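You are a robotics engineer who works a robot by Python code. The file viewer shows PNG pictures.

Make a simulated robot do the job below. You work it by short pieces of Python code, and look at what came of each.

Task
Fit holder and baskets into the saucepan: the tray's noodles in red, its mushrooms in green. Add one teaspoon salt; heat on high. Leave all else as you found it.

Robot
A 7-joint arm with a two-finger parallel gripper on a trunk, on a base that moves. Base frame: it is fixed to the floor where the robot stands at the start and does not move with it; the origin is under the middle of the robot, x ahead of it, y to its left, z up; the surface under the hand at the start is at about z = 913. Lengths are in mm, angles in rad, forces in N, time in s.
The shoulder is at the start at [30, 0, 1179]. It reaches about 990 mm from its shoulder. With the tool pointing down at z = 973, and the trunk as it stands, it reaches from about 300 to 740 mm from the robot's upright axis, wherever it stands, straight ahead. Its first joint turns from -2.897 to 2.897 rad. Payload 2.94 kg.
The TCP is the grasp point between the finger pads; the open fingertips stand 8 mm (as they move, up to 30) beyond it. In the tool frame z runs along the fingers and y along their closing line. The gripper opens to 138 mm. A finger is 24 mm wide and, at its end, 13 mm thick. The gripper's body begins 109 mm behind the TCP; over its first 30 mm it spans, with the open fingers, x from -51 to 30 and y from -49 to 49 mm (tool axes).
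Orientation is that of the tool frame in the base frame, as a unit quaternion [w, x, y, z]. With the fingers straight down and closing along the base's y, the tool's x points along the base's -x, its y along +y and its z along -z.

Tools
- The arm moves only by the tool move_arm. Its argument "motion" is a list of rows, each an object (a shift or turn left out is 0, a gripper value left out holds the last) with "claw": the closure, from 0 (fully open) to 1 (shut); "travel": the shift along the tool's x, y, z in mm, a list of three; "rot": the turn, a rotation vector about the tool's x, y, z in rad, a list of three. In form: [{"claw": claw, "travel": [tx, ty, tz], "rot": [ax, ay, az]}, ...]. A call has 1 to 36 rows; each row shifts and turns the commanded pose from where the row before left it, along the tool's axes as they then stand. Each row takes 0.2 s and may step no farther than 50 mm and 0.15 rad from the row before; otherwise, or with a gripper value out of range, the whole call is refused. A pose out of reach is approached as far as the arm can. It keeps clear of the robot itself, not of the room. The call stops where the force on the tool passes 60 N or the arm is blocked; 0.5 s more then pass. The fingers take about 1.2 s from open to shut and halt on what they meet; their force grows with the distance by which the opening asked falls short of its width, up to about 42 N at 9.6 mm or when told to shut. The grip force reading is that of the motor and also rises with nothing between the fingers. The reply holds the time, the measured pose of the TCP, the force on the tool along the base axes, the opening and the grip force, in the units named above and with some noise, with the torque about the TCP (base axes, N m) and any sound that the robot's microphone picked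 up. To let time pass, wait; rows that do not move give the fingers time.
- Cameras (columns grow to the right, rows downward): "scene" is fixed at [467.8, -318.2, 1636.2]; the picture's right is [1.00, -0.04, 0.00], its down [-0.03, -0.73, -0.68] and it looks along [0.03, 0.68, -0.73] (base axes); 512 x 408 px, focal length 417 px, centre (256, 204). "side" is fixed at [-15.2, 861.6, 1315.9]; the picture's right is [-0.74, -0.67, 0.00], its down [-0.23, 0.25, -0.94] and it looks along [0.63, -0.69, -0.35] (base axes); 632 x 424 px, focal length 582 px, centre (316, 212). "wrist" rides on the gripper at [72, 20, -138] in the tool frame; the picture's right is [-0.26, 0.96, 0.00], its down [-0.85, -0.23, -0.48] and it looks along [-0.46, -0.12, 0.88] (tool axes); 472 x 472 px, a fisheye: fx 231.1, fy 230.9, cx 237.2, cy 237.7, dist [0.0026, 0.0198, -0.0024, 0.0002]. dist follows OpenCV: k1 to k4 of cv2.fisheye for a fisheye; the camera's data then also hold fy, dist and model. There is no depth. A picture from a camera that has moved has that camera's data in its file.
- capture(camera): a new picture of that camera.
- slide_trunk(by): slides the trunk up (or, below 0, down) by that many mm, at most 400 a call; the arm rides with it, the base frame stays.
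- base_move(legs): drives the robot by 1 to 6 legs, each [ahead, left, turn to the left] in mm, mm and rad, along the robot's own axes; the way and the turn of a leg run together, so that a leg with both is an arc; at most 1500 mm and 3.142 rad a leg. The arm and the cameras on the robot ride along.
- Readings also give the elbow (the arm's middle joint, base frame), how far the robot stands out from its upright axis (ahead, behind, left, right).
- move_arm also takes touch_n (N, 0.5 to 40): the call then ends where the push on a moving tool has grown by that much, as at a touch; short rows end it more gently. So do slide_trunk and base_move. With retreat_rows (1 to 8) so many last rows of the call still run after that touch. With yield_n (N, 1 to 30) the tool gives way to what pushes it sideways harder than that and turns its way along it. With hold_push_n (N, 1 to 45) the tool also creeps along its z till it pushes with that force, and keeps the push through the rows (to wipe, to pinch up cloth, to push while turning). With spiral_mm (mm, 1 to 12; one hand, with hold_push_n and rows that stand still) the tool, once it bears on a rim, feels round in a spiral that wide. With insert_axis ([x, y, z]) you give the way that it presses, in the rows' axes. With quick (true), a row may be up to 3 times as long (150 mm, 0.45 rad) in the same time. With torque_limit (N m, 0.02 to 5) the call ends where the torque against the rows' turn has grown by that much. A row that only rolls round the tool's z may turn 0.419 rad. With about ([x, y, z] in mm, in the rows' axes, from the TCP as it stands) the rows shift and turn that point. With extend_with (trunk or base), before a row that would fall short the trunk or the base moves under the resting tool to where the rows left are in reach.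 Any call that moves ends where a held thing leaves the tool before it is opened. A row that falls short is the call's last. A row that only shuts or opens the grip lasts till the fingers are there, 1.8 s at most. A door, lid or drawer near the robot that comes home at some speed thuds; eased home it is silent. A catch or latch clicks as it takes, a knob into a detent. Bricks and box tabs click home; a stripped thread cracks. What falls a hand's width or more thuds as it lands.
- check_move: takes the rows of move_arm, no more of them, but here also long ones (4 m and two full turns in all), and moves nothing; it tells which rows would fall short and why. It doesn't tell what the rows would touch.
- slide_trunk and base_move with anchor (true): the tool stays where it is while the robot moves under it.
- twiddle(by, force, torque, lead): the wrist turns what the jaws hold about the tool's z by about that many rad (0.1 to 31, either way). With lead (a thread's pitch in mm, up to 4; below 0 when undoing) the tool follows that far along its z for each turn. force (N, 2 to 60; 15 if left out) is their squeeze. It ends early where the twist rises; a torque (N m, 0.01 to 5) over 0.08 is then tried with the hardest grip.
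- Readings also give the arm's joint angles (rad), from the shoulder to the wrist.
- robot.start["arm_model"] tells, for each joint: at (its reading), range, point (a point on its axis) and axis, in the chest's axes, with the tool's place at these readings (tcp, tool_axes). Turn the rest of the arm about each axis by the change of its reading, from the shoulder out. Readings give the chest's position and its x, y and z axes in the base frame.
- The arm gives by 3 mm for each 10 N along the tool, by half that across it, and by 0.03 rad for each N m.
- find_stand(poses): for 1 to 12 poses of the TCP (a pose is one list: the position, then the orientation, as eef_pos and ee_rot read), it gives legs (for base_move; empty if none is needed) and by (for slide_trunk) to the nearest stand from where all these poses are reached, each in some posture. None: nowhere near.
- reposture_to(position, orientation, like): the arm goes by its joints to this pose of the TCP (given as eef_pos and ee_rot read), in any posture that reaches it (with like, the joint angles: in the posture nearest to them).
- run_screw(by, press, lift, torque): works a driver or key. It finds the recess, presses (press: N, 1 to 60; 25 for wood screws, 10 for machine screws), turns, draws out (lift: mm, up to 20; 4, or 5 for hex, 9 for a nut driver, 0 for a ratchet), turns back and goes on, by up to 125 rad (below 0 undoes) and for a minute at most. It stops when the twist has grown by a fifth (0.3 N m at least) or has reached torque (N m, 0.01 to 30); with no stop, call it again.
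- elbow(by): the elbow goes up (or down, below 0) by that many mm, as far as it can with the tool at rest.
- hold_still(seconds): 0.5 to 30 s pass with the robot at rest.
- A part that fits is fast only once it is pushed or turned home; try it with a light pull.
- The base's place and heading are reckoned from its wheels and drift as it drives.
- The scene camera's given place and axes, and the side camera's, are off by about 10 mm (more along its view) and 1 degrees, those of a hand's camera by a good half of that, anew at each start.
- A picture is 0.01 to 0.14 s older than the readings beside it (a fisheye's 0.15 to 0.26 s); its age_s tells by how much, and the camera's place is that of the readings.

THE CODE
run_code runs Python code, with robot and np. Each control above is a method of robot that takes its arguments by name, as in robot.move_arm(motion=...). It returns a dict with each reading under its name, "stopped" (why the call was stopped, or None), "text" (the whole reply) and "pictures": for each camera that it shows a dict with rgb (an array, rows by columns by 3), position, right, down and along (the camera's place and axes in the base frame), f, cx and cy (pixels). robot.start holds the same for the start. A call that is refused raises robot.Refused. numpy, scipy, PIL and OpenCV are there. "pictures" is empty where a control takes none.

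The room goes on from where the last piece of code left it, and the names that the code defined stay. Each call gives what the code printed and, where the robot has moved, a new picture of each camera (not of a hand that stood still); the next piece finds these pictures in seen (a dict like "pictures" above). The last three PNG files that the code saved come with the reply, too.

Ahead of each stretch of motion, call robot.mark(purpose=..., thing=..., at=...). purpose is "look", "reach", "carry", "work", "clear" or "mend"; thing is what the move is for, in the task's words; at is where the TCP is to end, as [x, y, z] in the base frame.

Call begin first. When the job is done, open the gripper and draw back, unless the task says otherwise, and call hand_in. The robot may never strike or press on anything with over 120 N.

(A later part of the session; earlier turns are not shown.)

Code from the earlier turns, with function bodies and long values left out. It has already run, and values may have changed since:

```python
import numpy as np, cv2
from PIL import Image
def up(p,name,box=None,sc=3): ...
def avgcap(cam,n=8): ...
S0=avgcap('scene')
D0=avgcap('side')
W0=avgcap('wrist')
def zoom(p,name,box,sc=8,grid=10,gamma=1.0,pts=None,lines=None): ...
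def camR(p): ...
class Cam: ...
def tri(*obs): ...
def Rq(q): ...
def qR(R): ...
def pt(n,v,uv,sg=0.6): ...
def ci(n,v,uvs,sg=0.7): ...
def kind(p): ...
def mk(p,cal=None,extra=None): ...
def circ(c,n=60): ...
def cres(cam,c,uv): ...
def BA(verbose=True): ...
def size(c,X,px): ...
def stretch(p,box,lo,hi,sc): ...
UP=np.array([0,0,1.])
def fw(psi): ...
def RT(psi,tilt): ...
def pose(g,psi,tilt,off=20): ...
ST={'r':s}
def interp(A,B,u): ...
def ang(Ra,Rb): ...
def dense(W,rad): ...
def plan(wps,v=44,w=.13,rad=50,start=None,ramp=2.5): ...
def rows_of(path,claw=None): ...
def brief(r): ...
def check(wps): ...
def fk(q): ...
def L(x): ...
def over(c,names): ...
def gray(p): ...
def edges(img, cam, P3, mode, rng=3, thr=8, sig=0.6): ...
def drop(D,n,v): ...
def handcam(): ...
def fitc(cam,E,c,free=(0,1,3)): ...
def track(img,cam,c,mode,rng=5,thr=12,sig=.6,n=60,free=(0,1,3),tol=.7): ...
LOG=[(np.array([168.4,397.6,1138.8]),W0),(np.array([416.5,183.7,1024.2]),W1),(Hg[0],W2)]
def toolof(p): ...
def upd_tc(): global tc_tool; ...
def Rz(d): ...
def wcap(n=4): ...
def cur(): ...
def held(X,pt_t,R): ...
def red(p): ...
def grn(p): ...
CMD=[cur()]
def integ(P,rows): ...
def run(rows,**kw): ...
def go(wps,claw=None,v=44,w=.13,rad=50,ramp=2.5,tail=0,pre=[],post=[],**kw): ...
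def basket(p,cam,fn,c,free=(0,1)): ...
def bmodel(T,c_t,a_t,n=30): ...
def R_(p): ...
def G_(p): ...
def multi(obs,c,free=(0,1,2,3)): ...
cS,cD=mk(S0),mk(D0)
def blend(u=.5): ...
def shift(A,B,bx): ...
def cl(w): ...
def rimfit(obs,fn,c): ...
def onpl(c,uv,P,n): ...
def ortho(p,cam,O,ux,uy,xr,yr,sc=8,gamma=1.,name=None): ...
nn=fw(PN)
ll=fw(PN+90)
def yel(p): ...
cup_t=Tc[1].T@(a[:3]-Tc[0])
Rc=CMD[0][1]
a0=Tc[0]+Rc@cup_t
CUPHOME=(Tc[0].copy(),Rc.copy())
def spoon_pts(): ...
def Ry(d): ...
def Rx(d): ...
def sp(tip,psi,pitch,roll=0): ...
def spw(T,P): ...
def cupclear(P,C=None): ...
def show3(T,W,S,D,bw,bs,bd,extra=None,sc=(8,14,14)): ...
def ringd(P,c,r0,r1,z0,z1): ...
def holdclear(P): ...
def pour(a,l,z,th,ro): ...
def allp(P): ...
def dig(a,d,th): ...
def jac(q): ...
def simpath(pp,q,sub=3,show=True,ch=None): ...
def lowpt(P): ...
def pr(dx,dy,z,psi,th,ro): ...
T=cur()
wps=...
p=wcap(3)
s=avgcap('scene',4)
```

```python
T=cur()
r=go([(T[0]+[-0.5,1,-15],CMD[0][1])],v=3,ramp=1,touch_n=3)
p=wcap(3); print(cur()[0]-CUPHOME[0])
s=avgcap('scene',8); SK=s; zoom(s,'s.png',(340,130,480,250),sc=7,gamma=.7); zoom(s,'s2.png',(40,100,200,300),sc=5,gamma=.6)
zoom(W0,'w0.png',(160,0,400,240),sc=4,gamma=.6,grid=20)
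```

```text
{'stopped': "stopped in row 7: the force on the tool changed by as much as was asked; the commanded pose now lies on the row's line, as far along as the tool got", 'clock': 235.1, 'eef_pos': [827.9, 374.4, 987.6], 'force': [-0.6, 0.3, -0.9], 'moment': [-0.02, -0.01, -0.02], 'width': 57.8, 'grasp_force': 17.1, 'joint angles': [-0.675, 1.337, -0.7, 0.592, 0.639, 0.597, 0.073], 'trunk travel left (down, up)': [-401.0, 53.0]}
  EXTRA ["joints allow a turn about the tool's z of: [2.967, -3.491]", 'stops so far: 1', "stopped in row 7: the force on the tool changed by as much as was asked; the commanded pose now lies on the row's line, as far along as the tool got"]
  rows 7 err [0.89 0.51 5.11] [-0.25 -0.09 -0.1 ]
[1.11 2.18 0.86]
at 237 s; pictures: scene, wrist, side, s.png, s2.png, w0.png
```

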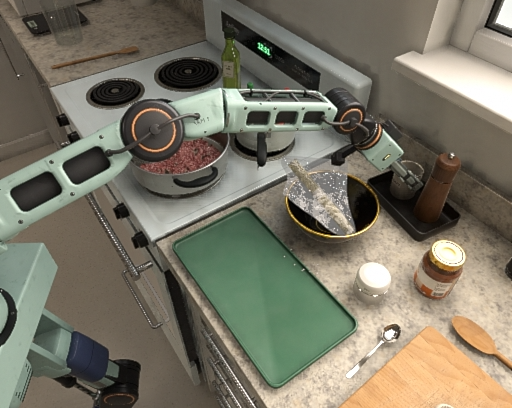

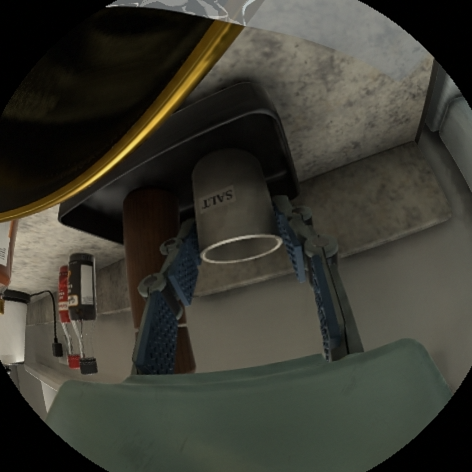

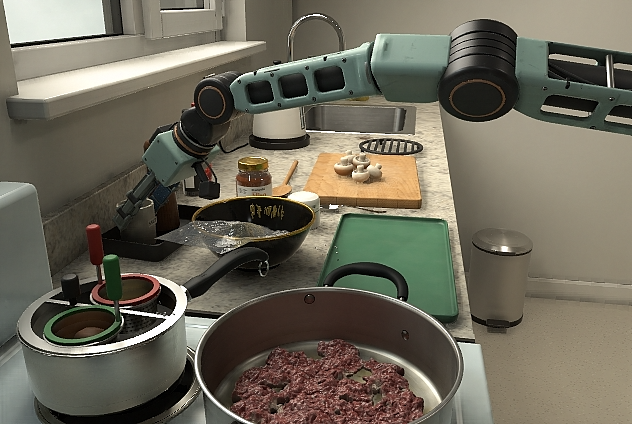

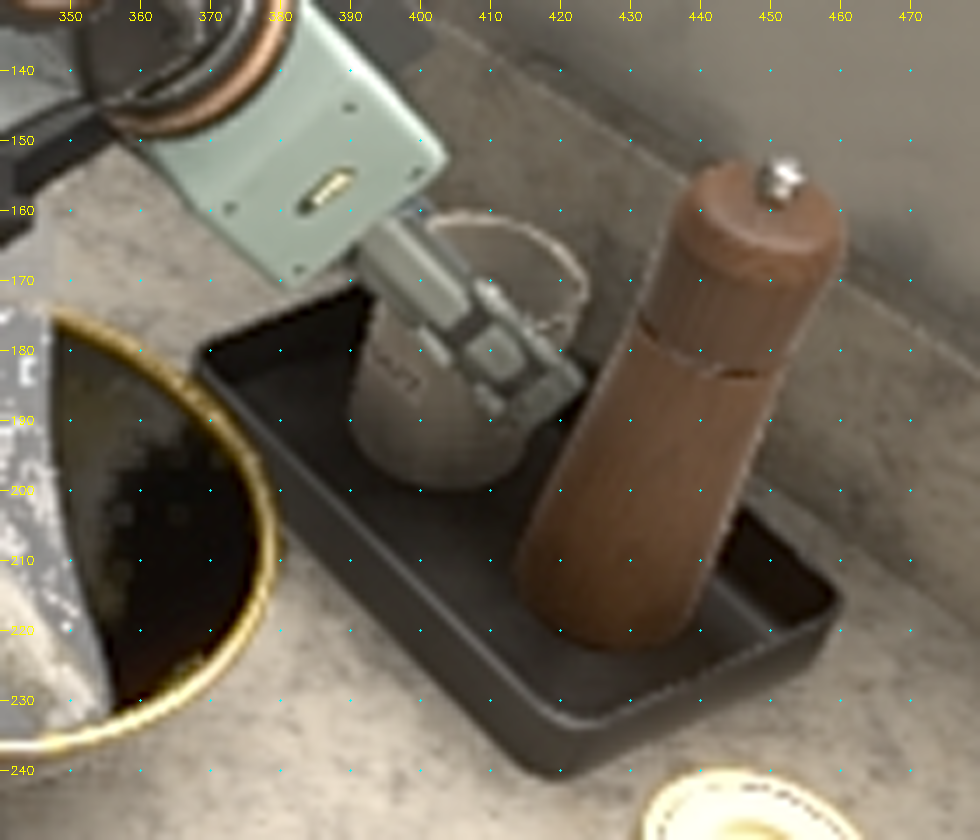

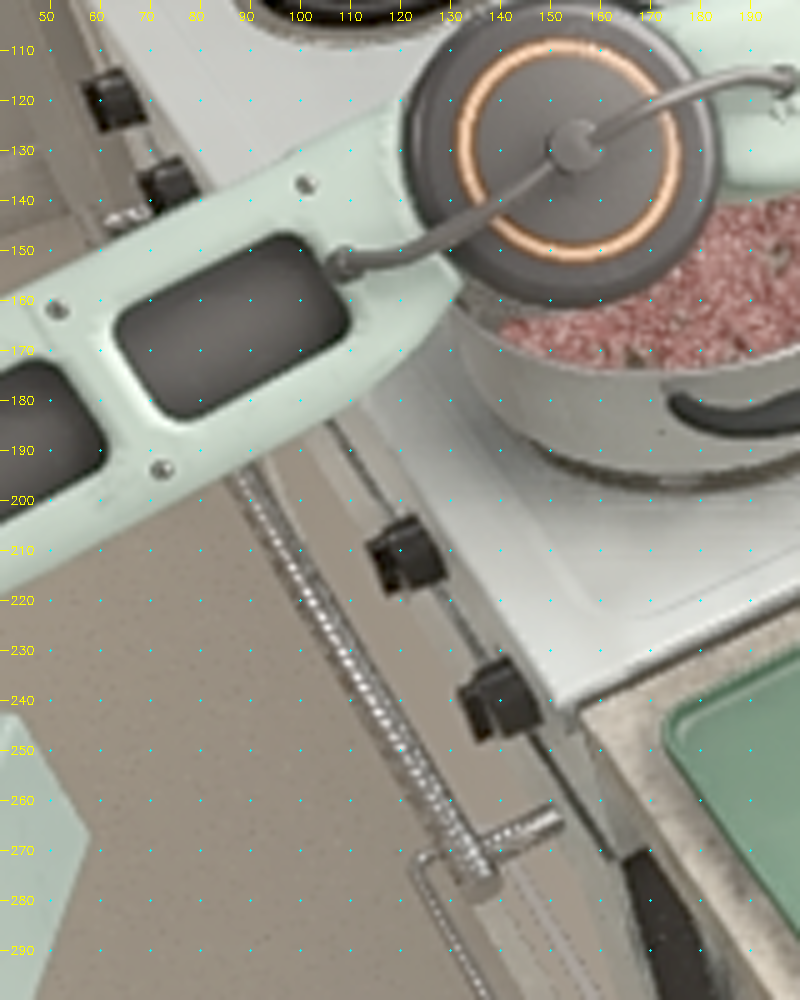

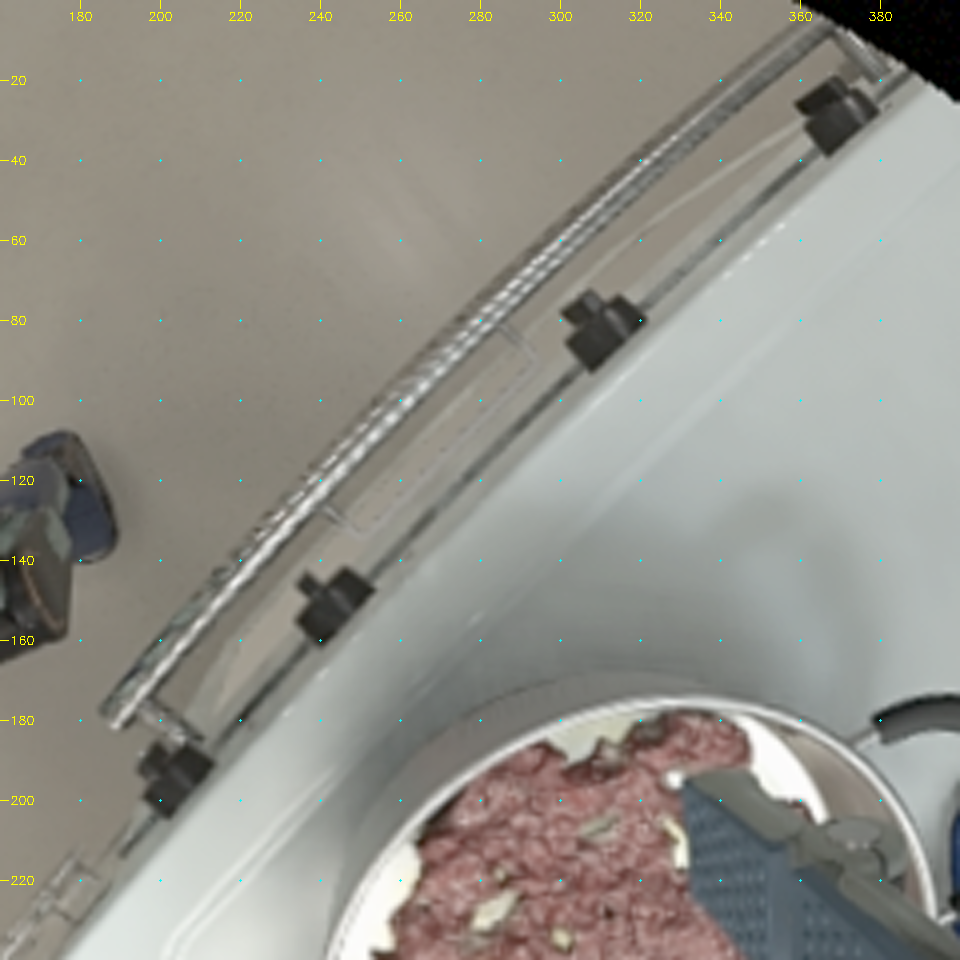

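```python
cW0=mk(W0)
def nl(X): return np.array([X@nn,X@ll,X[2]])
def NL(n,l,z): return n*nn+l*ll+z*UP
for nm,a,b in [('A body',(141,239.5),(205,195.5)),('A bar',(135,243),(197.7,190.7)),('B body',(122.5,210.5),(244.5,151.5)),('B bar',(116.7,213),(237.3,146)),('handle end',(137.5,275),(188,180.5)),('post',(134,268.3),(195,173.5))]:
    X,e=tri((cS,a),(cW0,b)); print(nm,X,nl(X),e)
print(nn,ll)
am=robot.start['arm_model']
import json; print(json.dumps(am)[:2500])
print(robot.start['text'][:3000])
Image.fromarray(S0['rgb']).resize((1024,816)).save('s0.png'); Image.fromarray(W0['rgb']).resize((944,944)).save('w0.png'); Image.fromarray(D0['rgb']).resize((1264,848)).save('d0.png')
```

```text
A body [212.94 319.87 839.13] [351.46 155.36 839.13] [0.3, 0.3]
A bar [199.81 309.28 839.05] [334.7  153.49 839.05] [0.3, 0.3]
B body [150.04 417.53 838.96] [350.88 271.53 838.96] [0.2, 0.2]
B bar [136.89 407.75 840.17] [334.53 270.34 840.17] [0.4, 0.4]
handle end [191.51 275.23 754.01] [309.4  129.22 754.01] [2.7, 2.7]
post [179.94 296.18 753.82] [310.9  153.12 753.82] [2.0, 2.0]
[0.84 0.54 0.  ] [-0.54  0.84  0.  ]
{"at": [-0.44139, 0.24173, 0.91804, 1.85389, -0.21014, 1.1472, 1.43274], "range": [[-2.86234, 2.86234], [-1.46608, 2.05949], [-2.56563, 2.56563], [0.03491, 2.56563], [-2.86234, 2.86234], [-2.00713, 2.00713], [-3.00197, 3.00197]], "point": [[30.0, 0.0, -140.0], [30.0, 0.0, 0.0], [53.4, 11.1, 104.9], [114.5, 70.0, 344.6], [137.6, 183.8, 329.0], [167.5, 398.7, 231.3], [167.5, 398.7, 161.3]], "axis": [[0.0, 0.0, -1.0], [-0.4273, 0.9041, 0.0], [0.2164, 0.1023, 0.9709], [-0.9569, 0.2197, 0.1901], [0.1257, 0.903, -0.4108], [-0.9905, 0.1378, -0.0001], [0.0001, 0.0003, -1.0]], "slides": [false, false, false, false, false, false, false], "tcp": [167.5, 398.8, -40.7], "tool_axes": [[-1.0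, 0.0001, -0.0001], [0.0001, 1.0, 0.0003], [0.0001, 0.0003, -1.0]]}
clock: 0.0
eef_pos: [168.4, 397.6, 1138.8]
ee_rot: [0.0, 0.0, 1.0, 0.0]
force: [0.4, 0.5, -0.8]
moment: [0.01, 0.02, 0.0]
width: 138.2
grasp_force: 0.0
joint angles: [-0.442, 0.241, 0.918, 1.854, -0.209, 1.147, 1.433]
elbow: [114.7, 70.4, 1523.8]
trunk travel left (down, up): [-399.0, 54.0]
robot x, y, heading: [3.0, 0.4, -0.006]
stands out: [283.0, 283.0, 492.0, 283.0]
chest position: [-0.8, -0.9, 1178.8]
chest axes: [[1.0, 0.0, 0.0], [0.0, 1.0, 0.0], [0.0, 0.0, 1.0]]
at 237 s; pictures: s0.png, w0.png, d0.png
```

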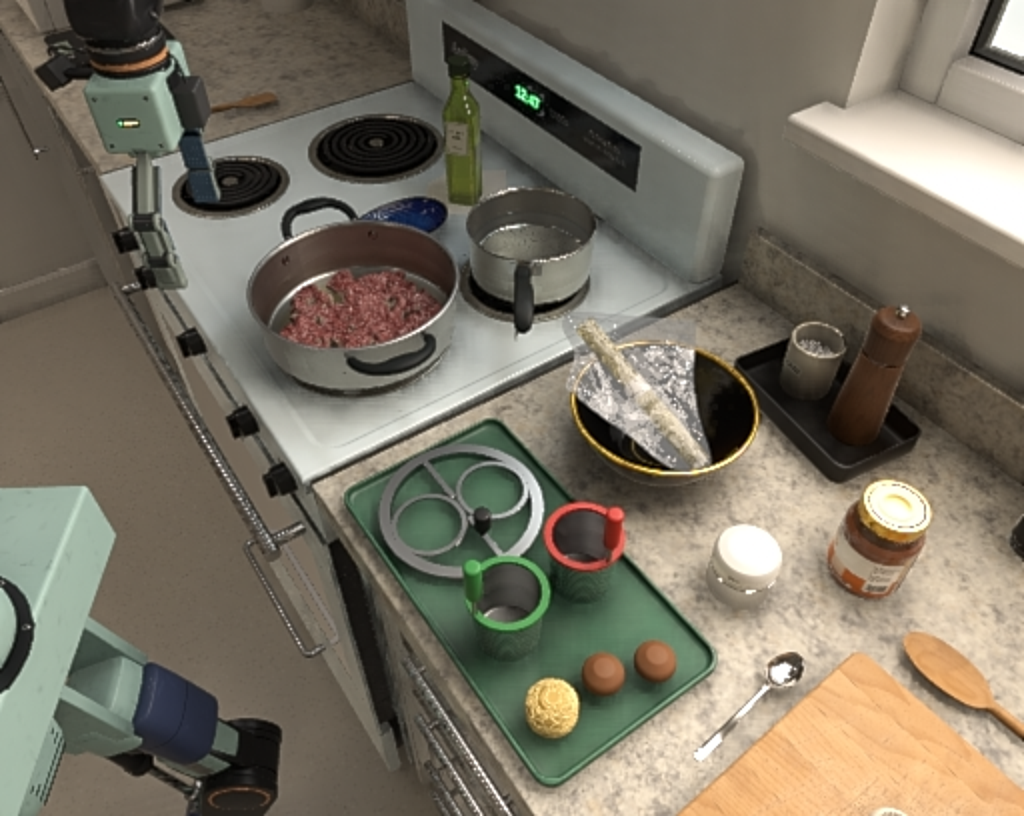

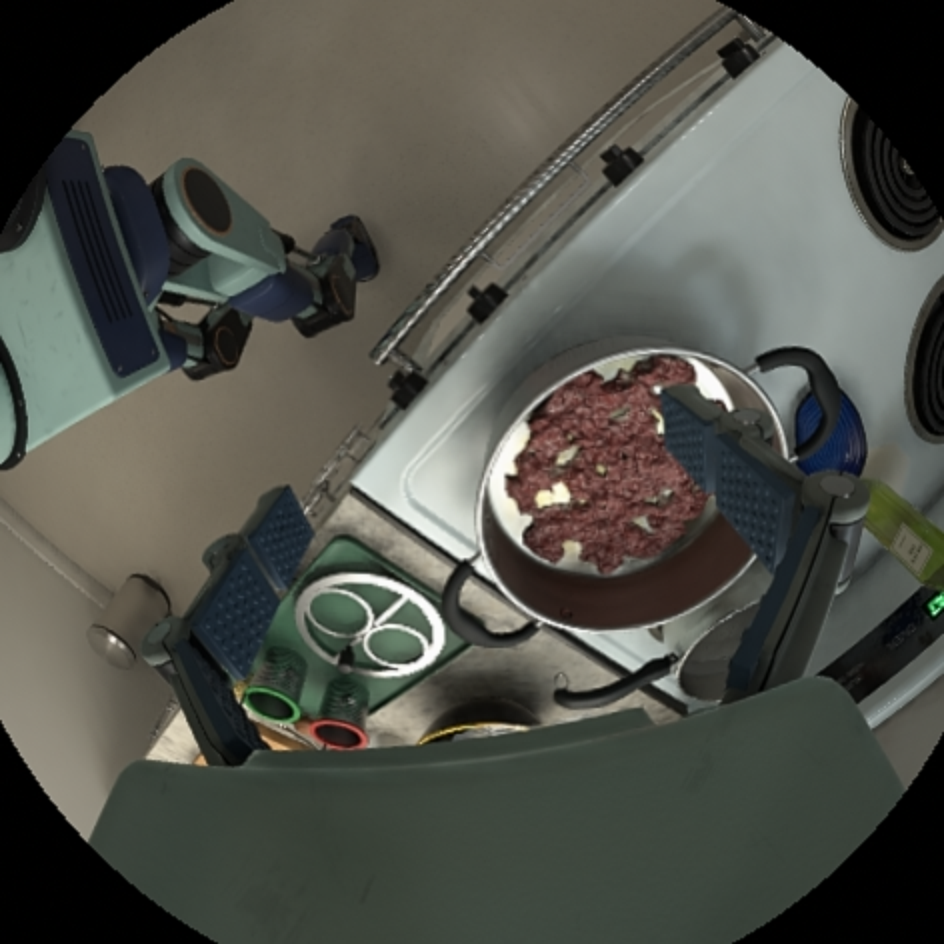

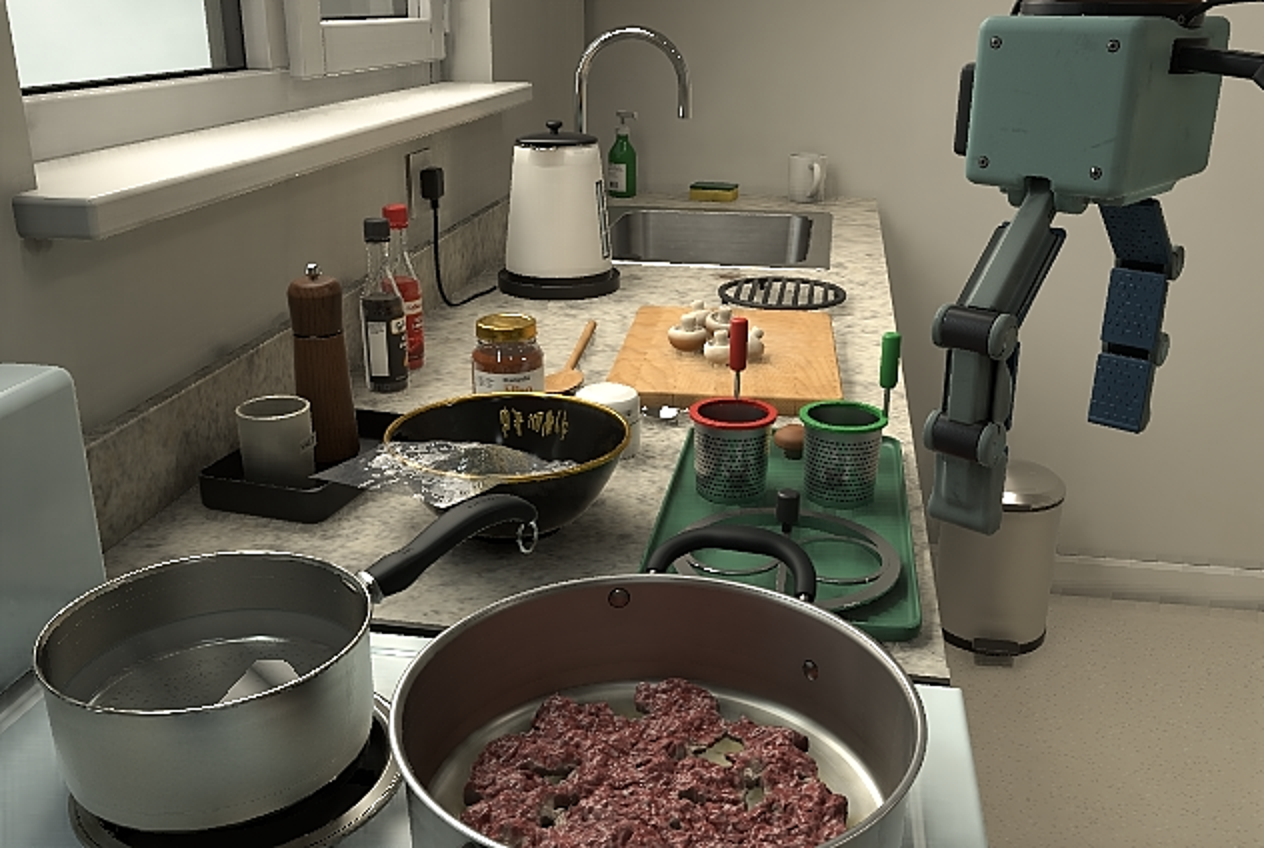

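```python
RK=RT(32.5,90)
def P7(p,R): return L(p)+L(qR(R))
ps=[P7(NL(n,l,839),RK) for n in (220,318) for l in (153,270)]
r=robot.find_stand(poses=ps); print(r['text'])
im=ortho(W0,cW0,np.zeros(3),-ll,nn,(-1500,1500),(-1500,500),sc=.3,gamma=.8)
def floor(p,c,name):
    xs=np.arange(-1500,1500,4.);ys=np.arange(500,-1500,-4.)
    X=xs[None,:,None]*(-ll)+ys[:,None,None]*nn; uv=(c.proj(X)-.5).astype(np.float32)
    im=cv2.remap(p['rgb'],uv[...,0],uv[...,1],cv2.INTER_LINEAR)
    for x in range(-1500,1500,250):
        for y in range(-1500,500,250):
            cv2.circle(im,(int((x+1500)/4),int((500-y)/4)),2,(0,255,255),-1)
    cv2.circle(im,(375,125),int(283/4),(255,0,0),1)
    return im
ims=[floor(W0,cW0,0),floor(S0,cS,0),floor(D0,cD,0)]
print(len(LOG),[ (i,np.round(np.array(p['along'])@nn,2)) for i,(e,p) in enumerate(LOG)])
k=int(np.argmin([np.array(p['along'])@nn for e,p in LOG])); ims.append(floor(LOG[k][1],mk(LOG[k][1]),0))
Image.fromarray(np.vstack([np.hstack(ims[:2]),np.hstack(ims[2:])])).save('f.png')
```

```text
legs: [[75.0, -75.0, 0.0]]
by: 0.0
48 [(0, np.float64(0.32)), (1, np.float64(0.45)), (2, np.float64(0.45)), (3, np.float64(0.77)), (4, np.float64(0.77)), (5, np.float64(0.44)), (6, np.float64(0.44)), (7, np.float64(0.83)), (8, np.float64(0.83)), (9, np.float64(0.89)), (10, np.float64(0.89)), (11, np.float64(0.88)), (12, np.float64(0.88)), (13, np.float64(0.84)), (14, np.float64(0.83)), (15, np.float64(0.83)), (16, np.float64(0.83)), (17, np.float64(0.83)), (18, np.float64(0.81)), (19, np.float64(0.84)), (20, np.float64(0.21)), (21, np.float64(0.84)), (22, np.float64(0.84)), (23, np.float64(0.86)), (24, np.float64(0.85)), (25, np.float64(0.85)), (26, np.float64(0.85)), (27, np.float64(0.94)), (28, np.float64(0.94)), (29, np.float64(0.94)), (30, np.float64(0.94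)), (31, np.float64(0.07)), (32, np.float64(0.17)), (33, np.float64(0.72)), (34, np.float64(0.13)), (35, np.float64(0.74)), (36, np.float64(0.81)), (37, np.float64(0.81)), (38, np.float64(0.93)), (39, np.float64(0.66)), (40, np.float64(0.81)), (41, np.float64(0.78)), (42, np.float64(0.94)), (43, np.float64(0.94)), (44, np.float64(0.85)), (45, np.float64(0.85)), (46, np.float64(0.85)), (47, np.float64(0.85))]
at 240 s; pictures: scene, wrist, side, f.png
```

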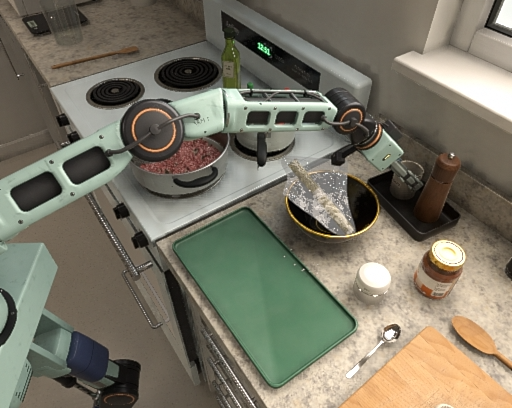

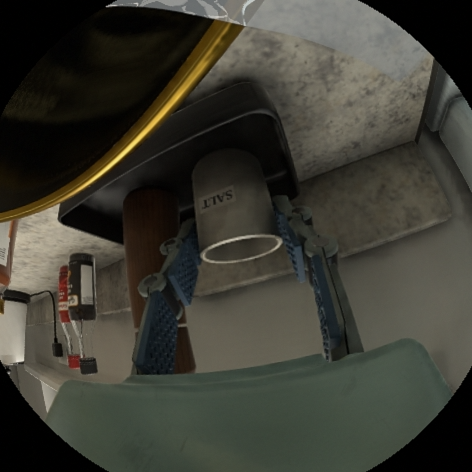

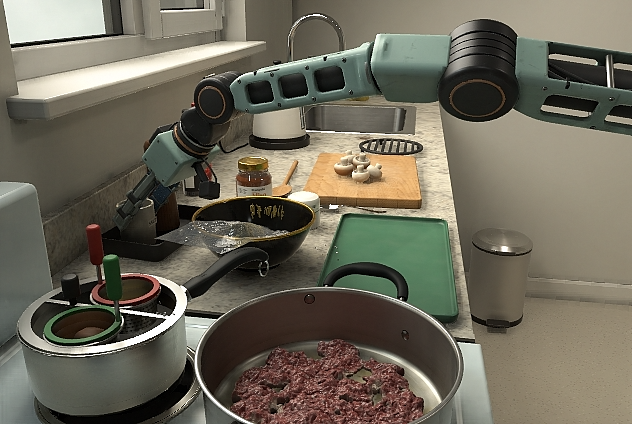

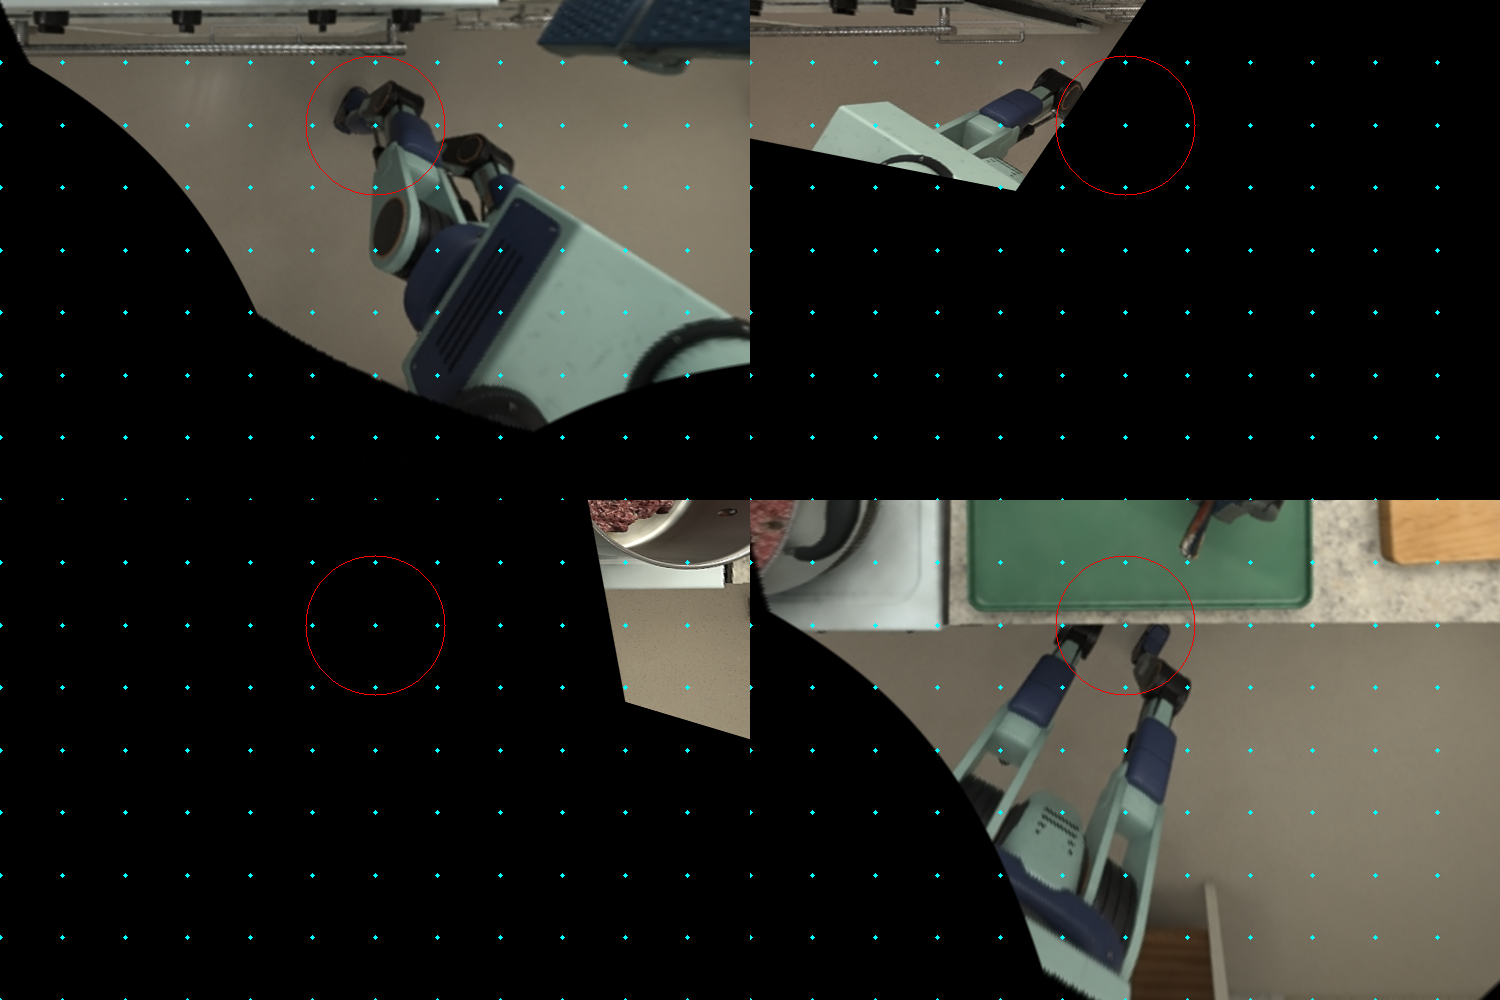

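```python
ims=[cv2.resize(LOG[k][1]['rgb'][:236],None,fx=2,fy=2,interpolation=cv2.INTER_CUBIC) for k in (31,34,20,32)]
Image.fromarray(np.vstack([np.hstack(ims[:2]),np.hstack(ims[2:])])).save('f.png')
for k in (31,34,20,32): print(LOG[k][1]['position'])
```

```text
[ 516.4  117.4 1265.1]
[ 516.4  118.3 1179.3]
[ 499.4  132.8 1035.8]
[ 503.3  117.2 1183.3]
at 240 s; pictures: f.png
```

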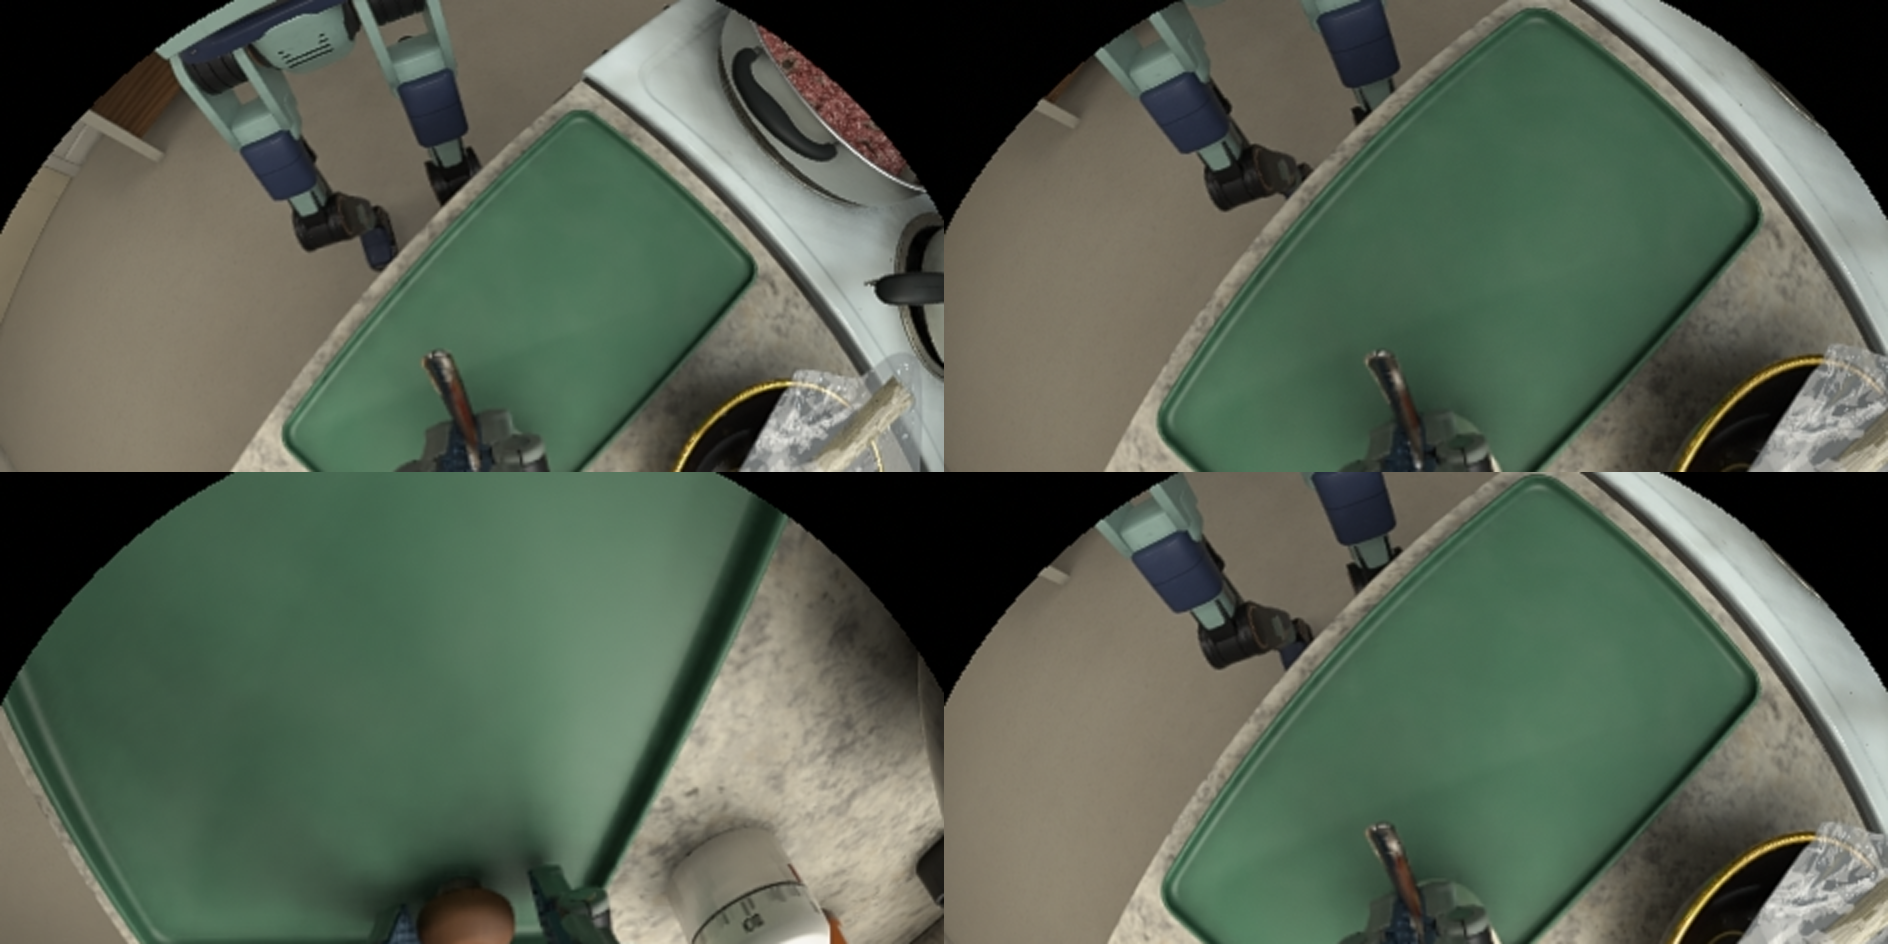

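```python
T=(cur()[0],CMD[0][1]); z=T[1][:,2]
w1=[(T[0]-60*z+[0,0,8],T[1]),(NL(790,-50,1120),RT(24,55))]
print(nl(T[0]),nl(w1[0][0]))
check(w1)
B=420
w2=[(NL(235+B,80,1040),RT(32.5,75)),(NL(225+B,212,870),RT(32.5,88)),(NL(315+B,270,839),RT(32.5,90))]
pp=plan(w1,start=T)+plan(w2,start=w1[-1])[1:]
Q=simpath(pp,ST['r']['joint angles'])
check(w1+w2)
```

```text
[ 899.59 -128.94  988.46] [ 860.53 -116.43 1040.25]
every row is in reach
[-0.69  1.3  -0.68  0.67  0.65  0.57  0.04] 0.163
[-0.74  1.2  -0.66  0.81  0.65  0.53 -0.02] 0.201
[-0.8   1.05 -0.62  1.04  0.66  0.43 -0.12] 0.237
[-0.83  0.9  -0.54  1.26  0.67  0.28 -0.24] 0.223
[-0.81  0.75 -0.41  1.44  0.67  0.12 -0.37] 0.18
[-0.78  0.67 -0.31  1.54  0.65  0.03 -0.43] 0.158
[-0.76  0.64 -0.28  1.57  0.64 -0.   -0.44] 0.153
[-0.73  0.63 -0.22  1.61  0.63 -0.05 -0.45] 0.15
[-0.64  0.6  -0.06  1.71  0.56 -0.21 -0.44] 0.163
[-0.57  0.58  0.09  1.87  0.43 -0.43 -0.36] 0.22
[-0.56  0.59  0.16  2.    0.35 -0.64 -0.29] 0.282
[-0.59  0.63  0.19  2.1   0.31 -0.84 -0.24] 0.34
[-0.64  0.7   0.2   2.16  0.3  -1.05 -0.22] 0.391
[-0.69  0.82  0.21  2.15  0.32 -1.22 -0.21] 0.431
[-0.75  0.95  0.22  2.09  0.34 -1.34 -0.21] 0.466
[-0.81  1.08  0.23  2.    0.37 -1.44 -0.21] 0.501
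[-0.86  1.21  0.23  1.9   0.39 -1.52 -0.22] 0.533
[-0.91  1.33  0.24  1.75  0.4  -1.55 -0.23] 0.54
[-0.95  1.43  0.24  1.57  0.41 -1.51 -0.27] 0.508
[-0.97  1.51  0.24  1.38  0.41 -1.42 -0.32] 0.455
[-0.98  1.56  0.24  1.25  0.42 -1.36 -0.35] 0.414
[-0.99  1.58  0.24  1.2   0.42 -1.34 -0.36] 0.398
every row is in reach
at 244 s; pictures: scene, wrist, side
```

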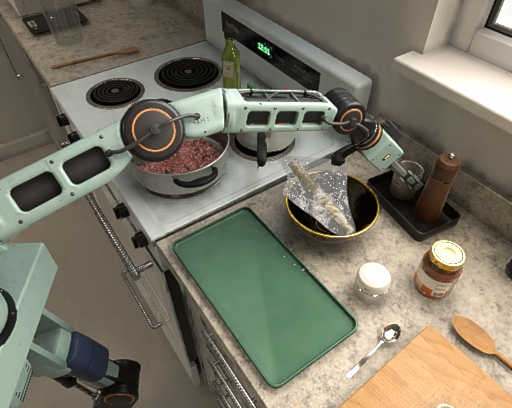

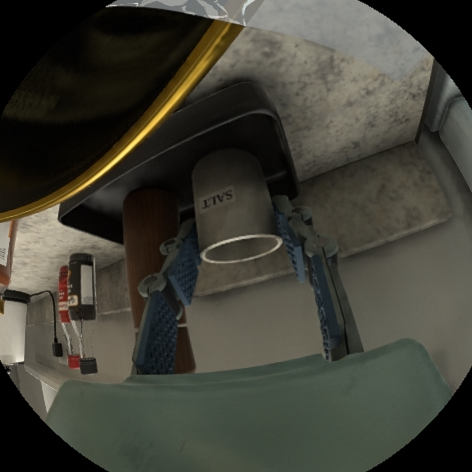

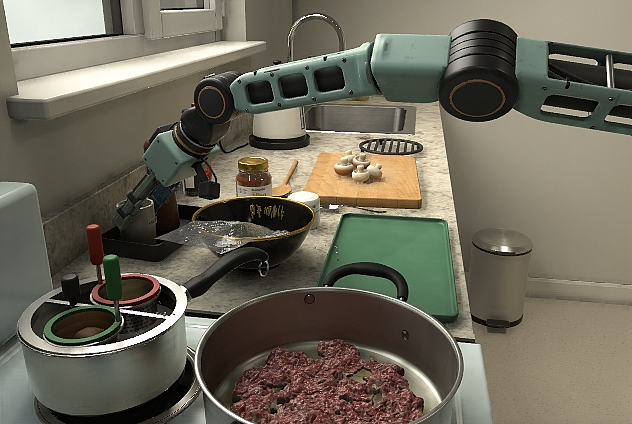

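```python
w1=[(T[0]-62*z+[0,0,8],T[1]),(NL(760,-40,1125),RT(26,62))]
ck=check(w1)
if 'every row' in ck['text']:
    robot.mark(purpose='clear',thing='salt cup',at=L(w1[-1][0]))
    r=go(w1,pre=[{'claw':cl(70)}],v=40,rad=30)
    print(r['text'])
```

```text
every row is in reach
{'stopped': None, 'clock': 250.6, 'eef_pos': [660.6, 373.2, 1121.6], 'force': [0.1, -0.3, -0.1], 'moment': [-0.01, -0.01, 0.01], 'width': 69.9, 'grasp_force': 0.1, 'joint angles': [-0.527, 0.555, 0.061, 1.782, 0.443, -0.304, -0.394], 'trunk travel left (down, up)': [-401.0, 53.0]}
  EXTRA ["joints allow a turn about the tool's z of: [5.411, -5.585]", 'stops so far: 1']
  rows 8 err [-1.87 -1.41 -3.4 ] [-0.06  0.12 -0.13]
clock: 250.6
eef_pos: [660.6, 373.2, 1121.6]
ee_rot: [0.501, -0.192, 0.836, 0.115]
force: [0.1, -0.3, -0.1]
moment: [-0.01, -0.01, 0.01]
width: 69.9
grasp_force: 0.1
joint angles: [-0.527, 0.555, 0.061, 1.782, 0.443, -0.304, -0.394]
elbow: [218.6, 111.1, 1470.1]
joints allow a turn about the tool's z of: [5.411, -5.585]
trunk travel left (down, up): [-401.0, 53.0]
robot x, y, heading: [3.0, 0.4, -0.006]
stands out: [709.0, 283.0, 430.0, 283.0]
chest position: [-0.1, -0.6, 1180.1]
chest axes: [[1.0, 0.0, 0.0], [0.0, 1.0, -0.0001], [0.0, 0.0001, 1.0]]
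stops so far: 1
at 251 s; pictures: scene, wrist, side
```

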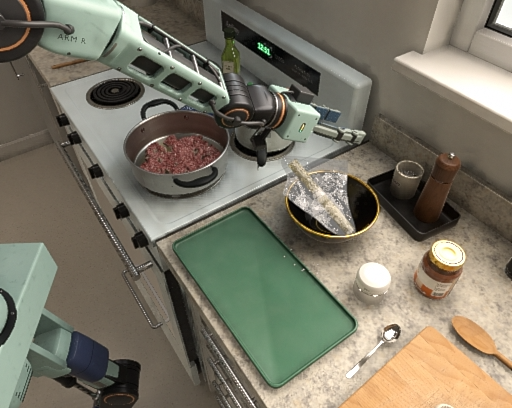

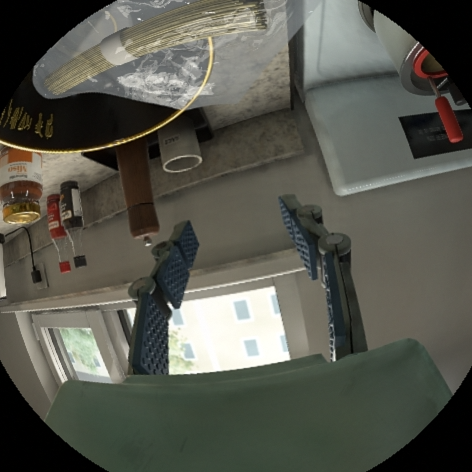

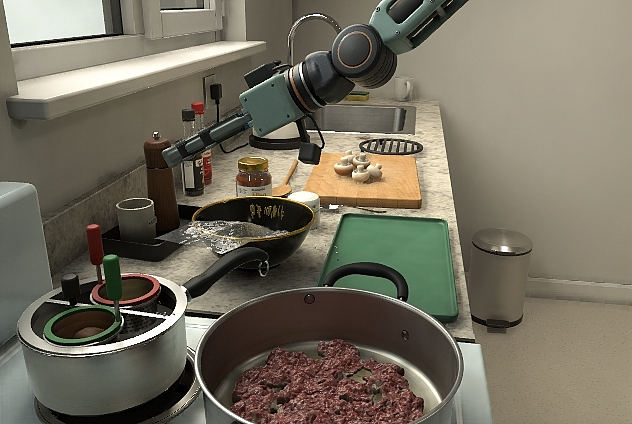

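```python
robot.mark(purpose='reach',thing="saucepan's burner knob",at=L(cur()[0]-420*nn))
r=robot.base_move(legs=[[float(-420*nn[0]),float(-420*nn[1]),0.]]); ST['r']=r; print(r['text'])
p=wcap(4); CMD[0]=cur(); print(nl(cur()[0]))
Image.fromarray(p['rgb'][::-1,::-1]).resize((1180,1180),Image.BICUBIC).save('w.png')
```

```text
clock: 253.6
eef_pos: [301.4, 142.4, 1122.2]
ee_rot: [0.501, -0.193, 0.836, 0.116]
force: [-0.1, -0.6, -0.6]
moment: [0.01, 0.0, 0.05]
width: 69.9
grasp_force: 0.0
joint angles: [-0.529, 0.555, 0.059, 1.782, 0.443, -0.302, -0.393]
elbow: [-144.3, -118.5, 1468.9]
trunk travel left (down, up): [-400.0, 53.0]
robot x, y, heading: [-358.6, -229.2, 0.01]
stands out: [710.0, 283.0, 430.0, 283.0]
chest position: [-359.7, -230.9, 1179.8]
chest axes: [[1.0, 0.001, -0.0002], [-0.001, 1.0, -0.0002], [0.0002, 0.0002, 1.0]]
stops so far: 1
[ 329.7   -40.2  1124.06]
at 254 s; pictures: scene, wrist, side, w.png
```

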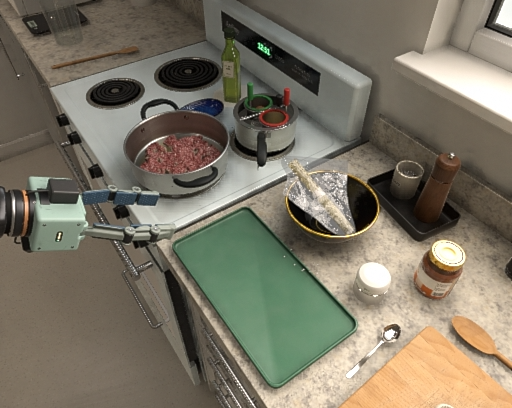

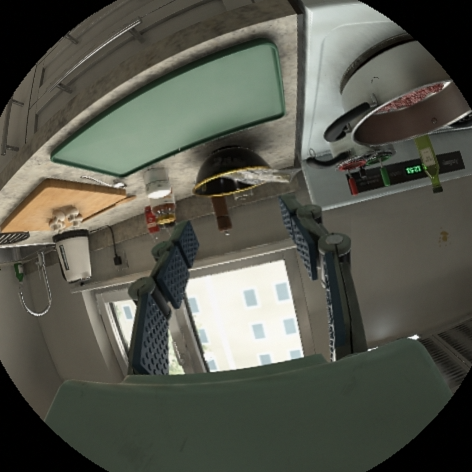

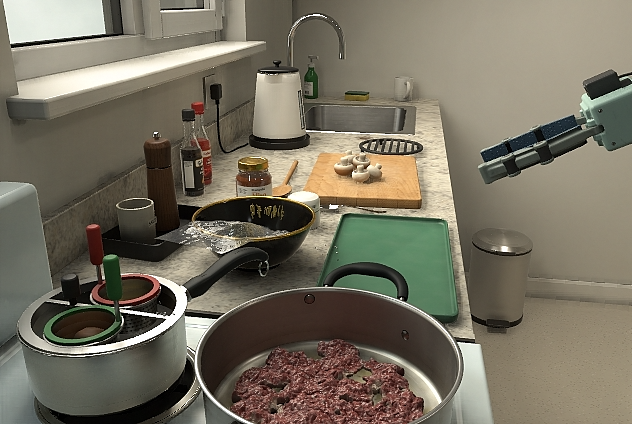

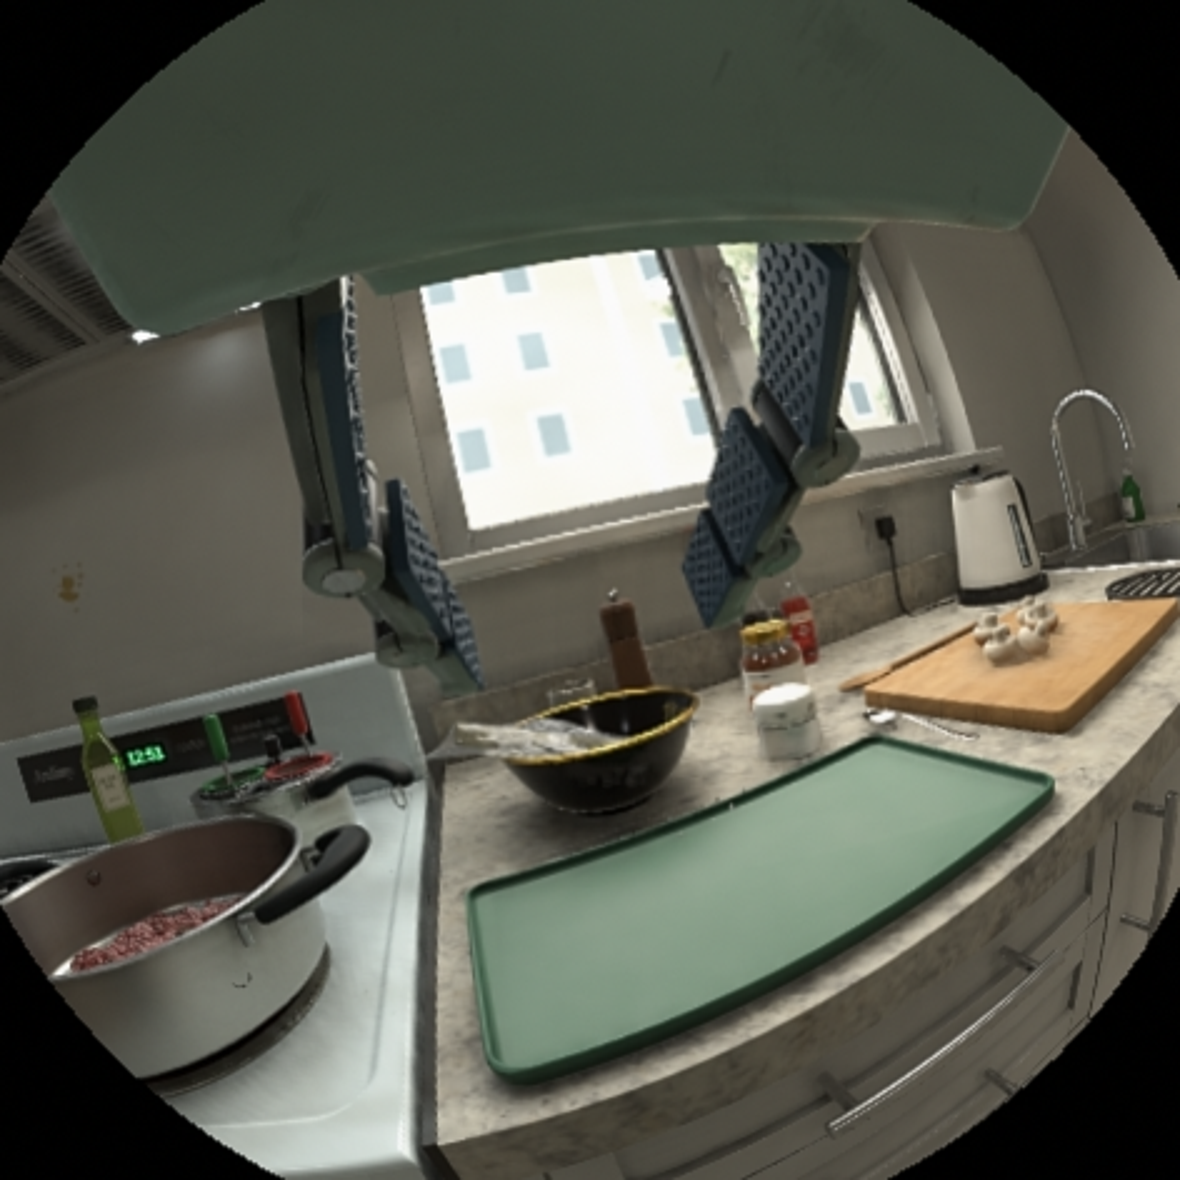

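```python
w2=[(NL(265,110,990),RT(31,78)),(NL(272,200,895),RT(32.5,89))]
ck=check(w2)
if 'every row' in ck['text']:
    robot.mark(purpose='reach',thing="saucepan's burner knob",at=L(w2[-1][0]))
    r=go(w2,claw=cl(36),v=42,rad=80,tail=1)
    p=wcap(8); WK1=p; print(nl(cur()[0]))
    Image.fromarray(p['rgb'][::-1,::-1]).resize((1180,1180),Image.BICUBIC).save('w.png')
    ortho(p,mk(p),361*nn,-ll,UP,(-340,-80),(760,920),sc=5,gamma=.7,name='o.png')
```

```text
every row is in reach
{'stopped': None, 'clock': 260.6, 'eef_pos': [122.7, 313.1, 896.0], 'force': [0.1, 0.4, -0.3], 'moment': [0.02, -0.01, 0.0], 'width': 36.0, 'grasp_force': 0.1, 'joint angles': [-0.89, 1.333, 0.201, 1.632, 0.375, -1.454, -0.246], 'trunk travel left (down, up)': [-400.0, 53.0]}
  EXTRA ["joints allow a turn about the tool's z of: [4.189, -3.665]", 'stops so far: 1']
  rows 11 err [ 0.76 -1.72  1.  ] [ 0.01  0.1  -0.24]
[273.14 198.16 895.53]
at 262 s; pictures: scene, wrist, side, w.png, o.png
```

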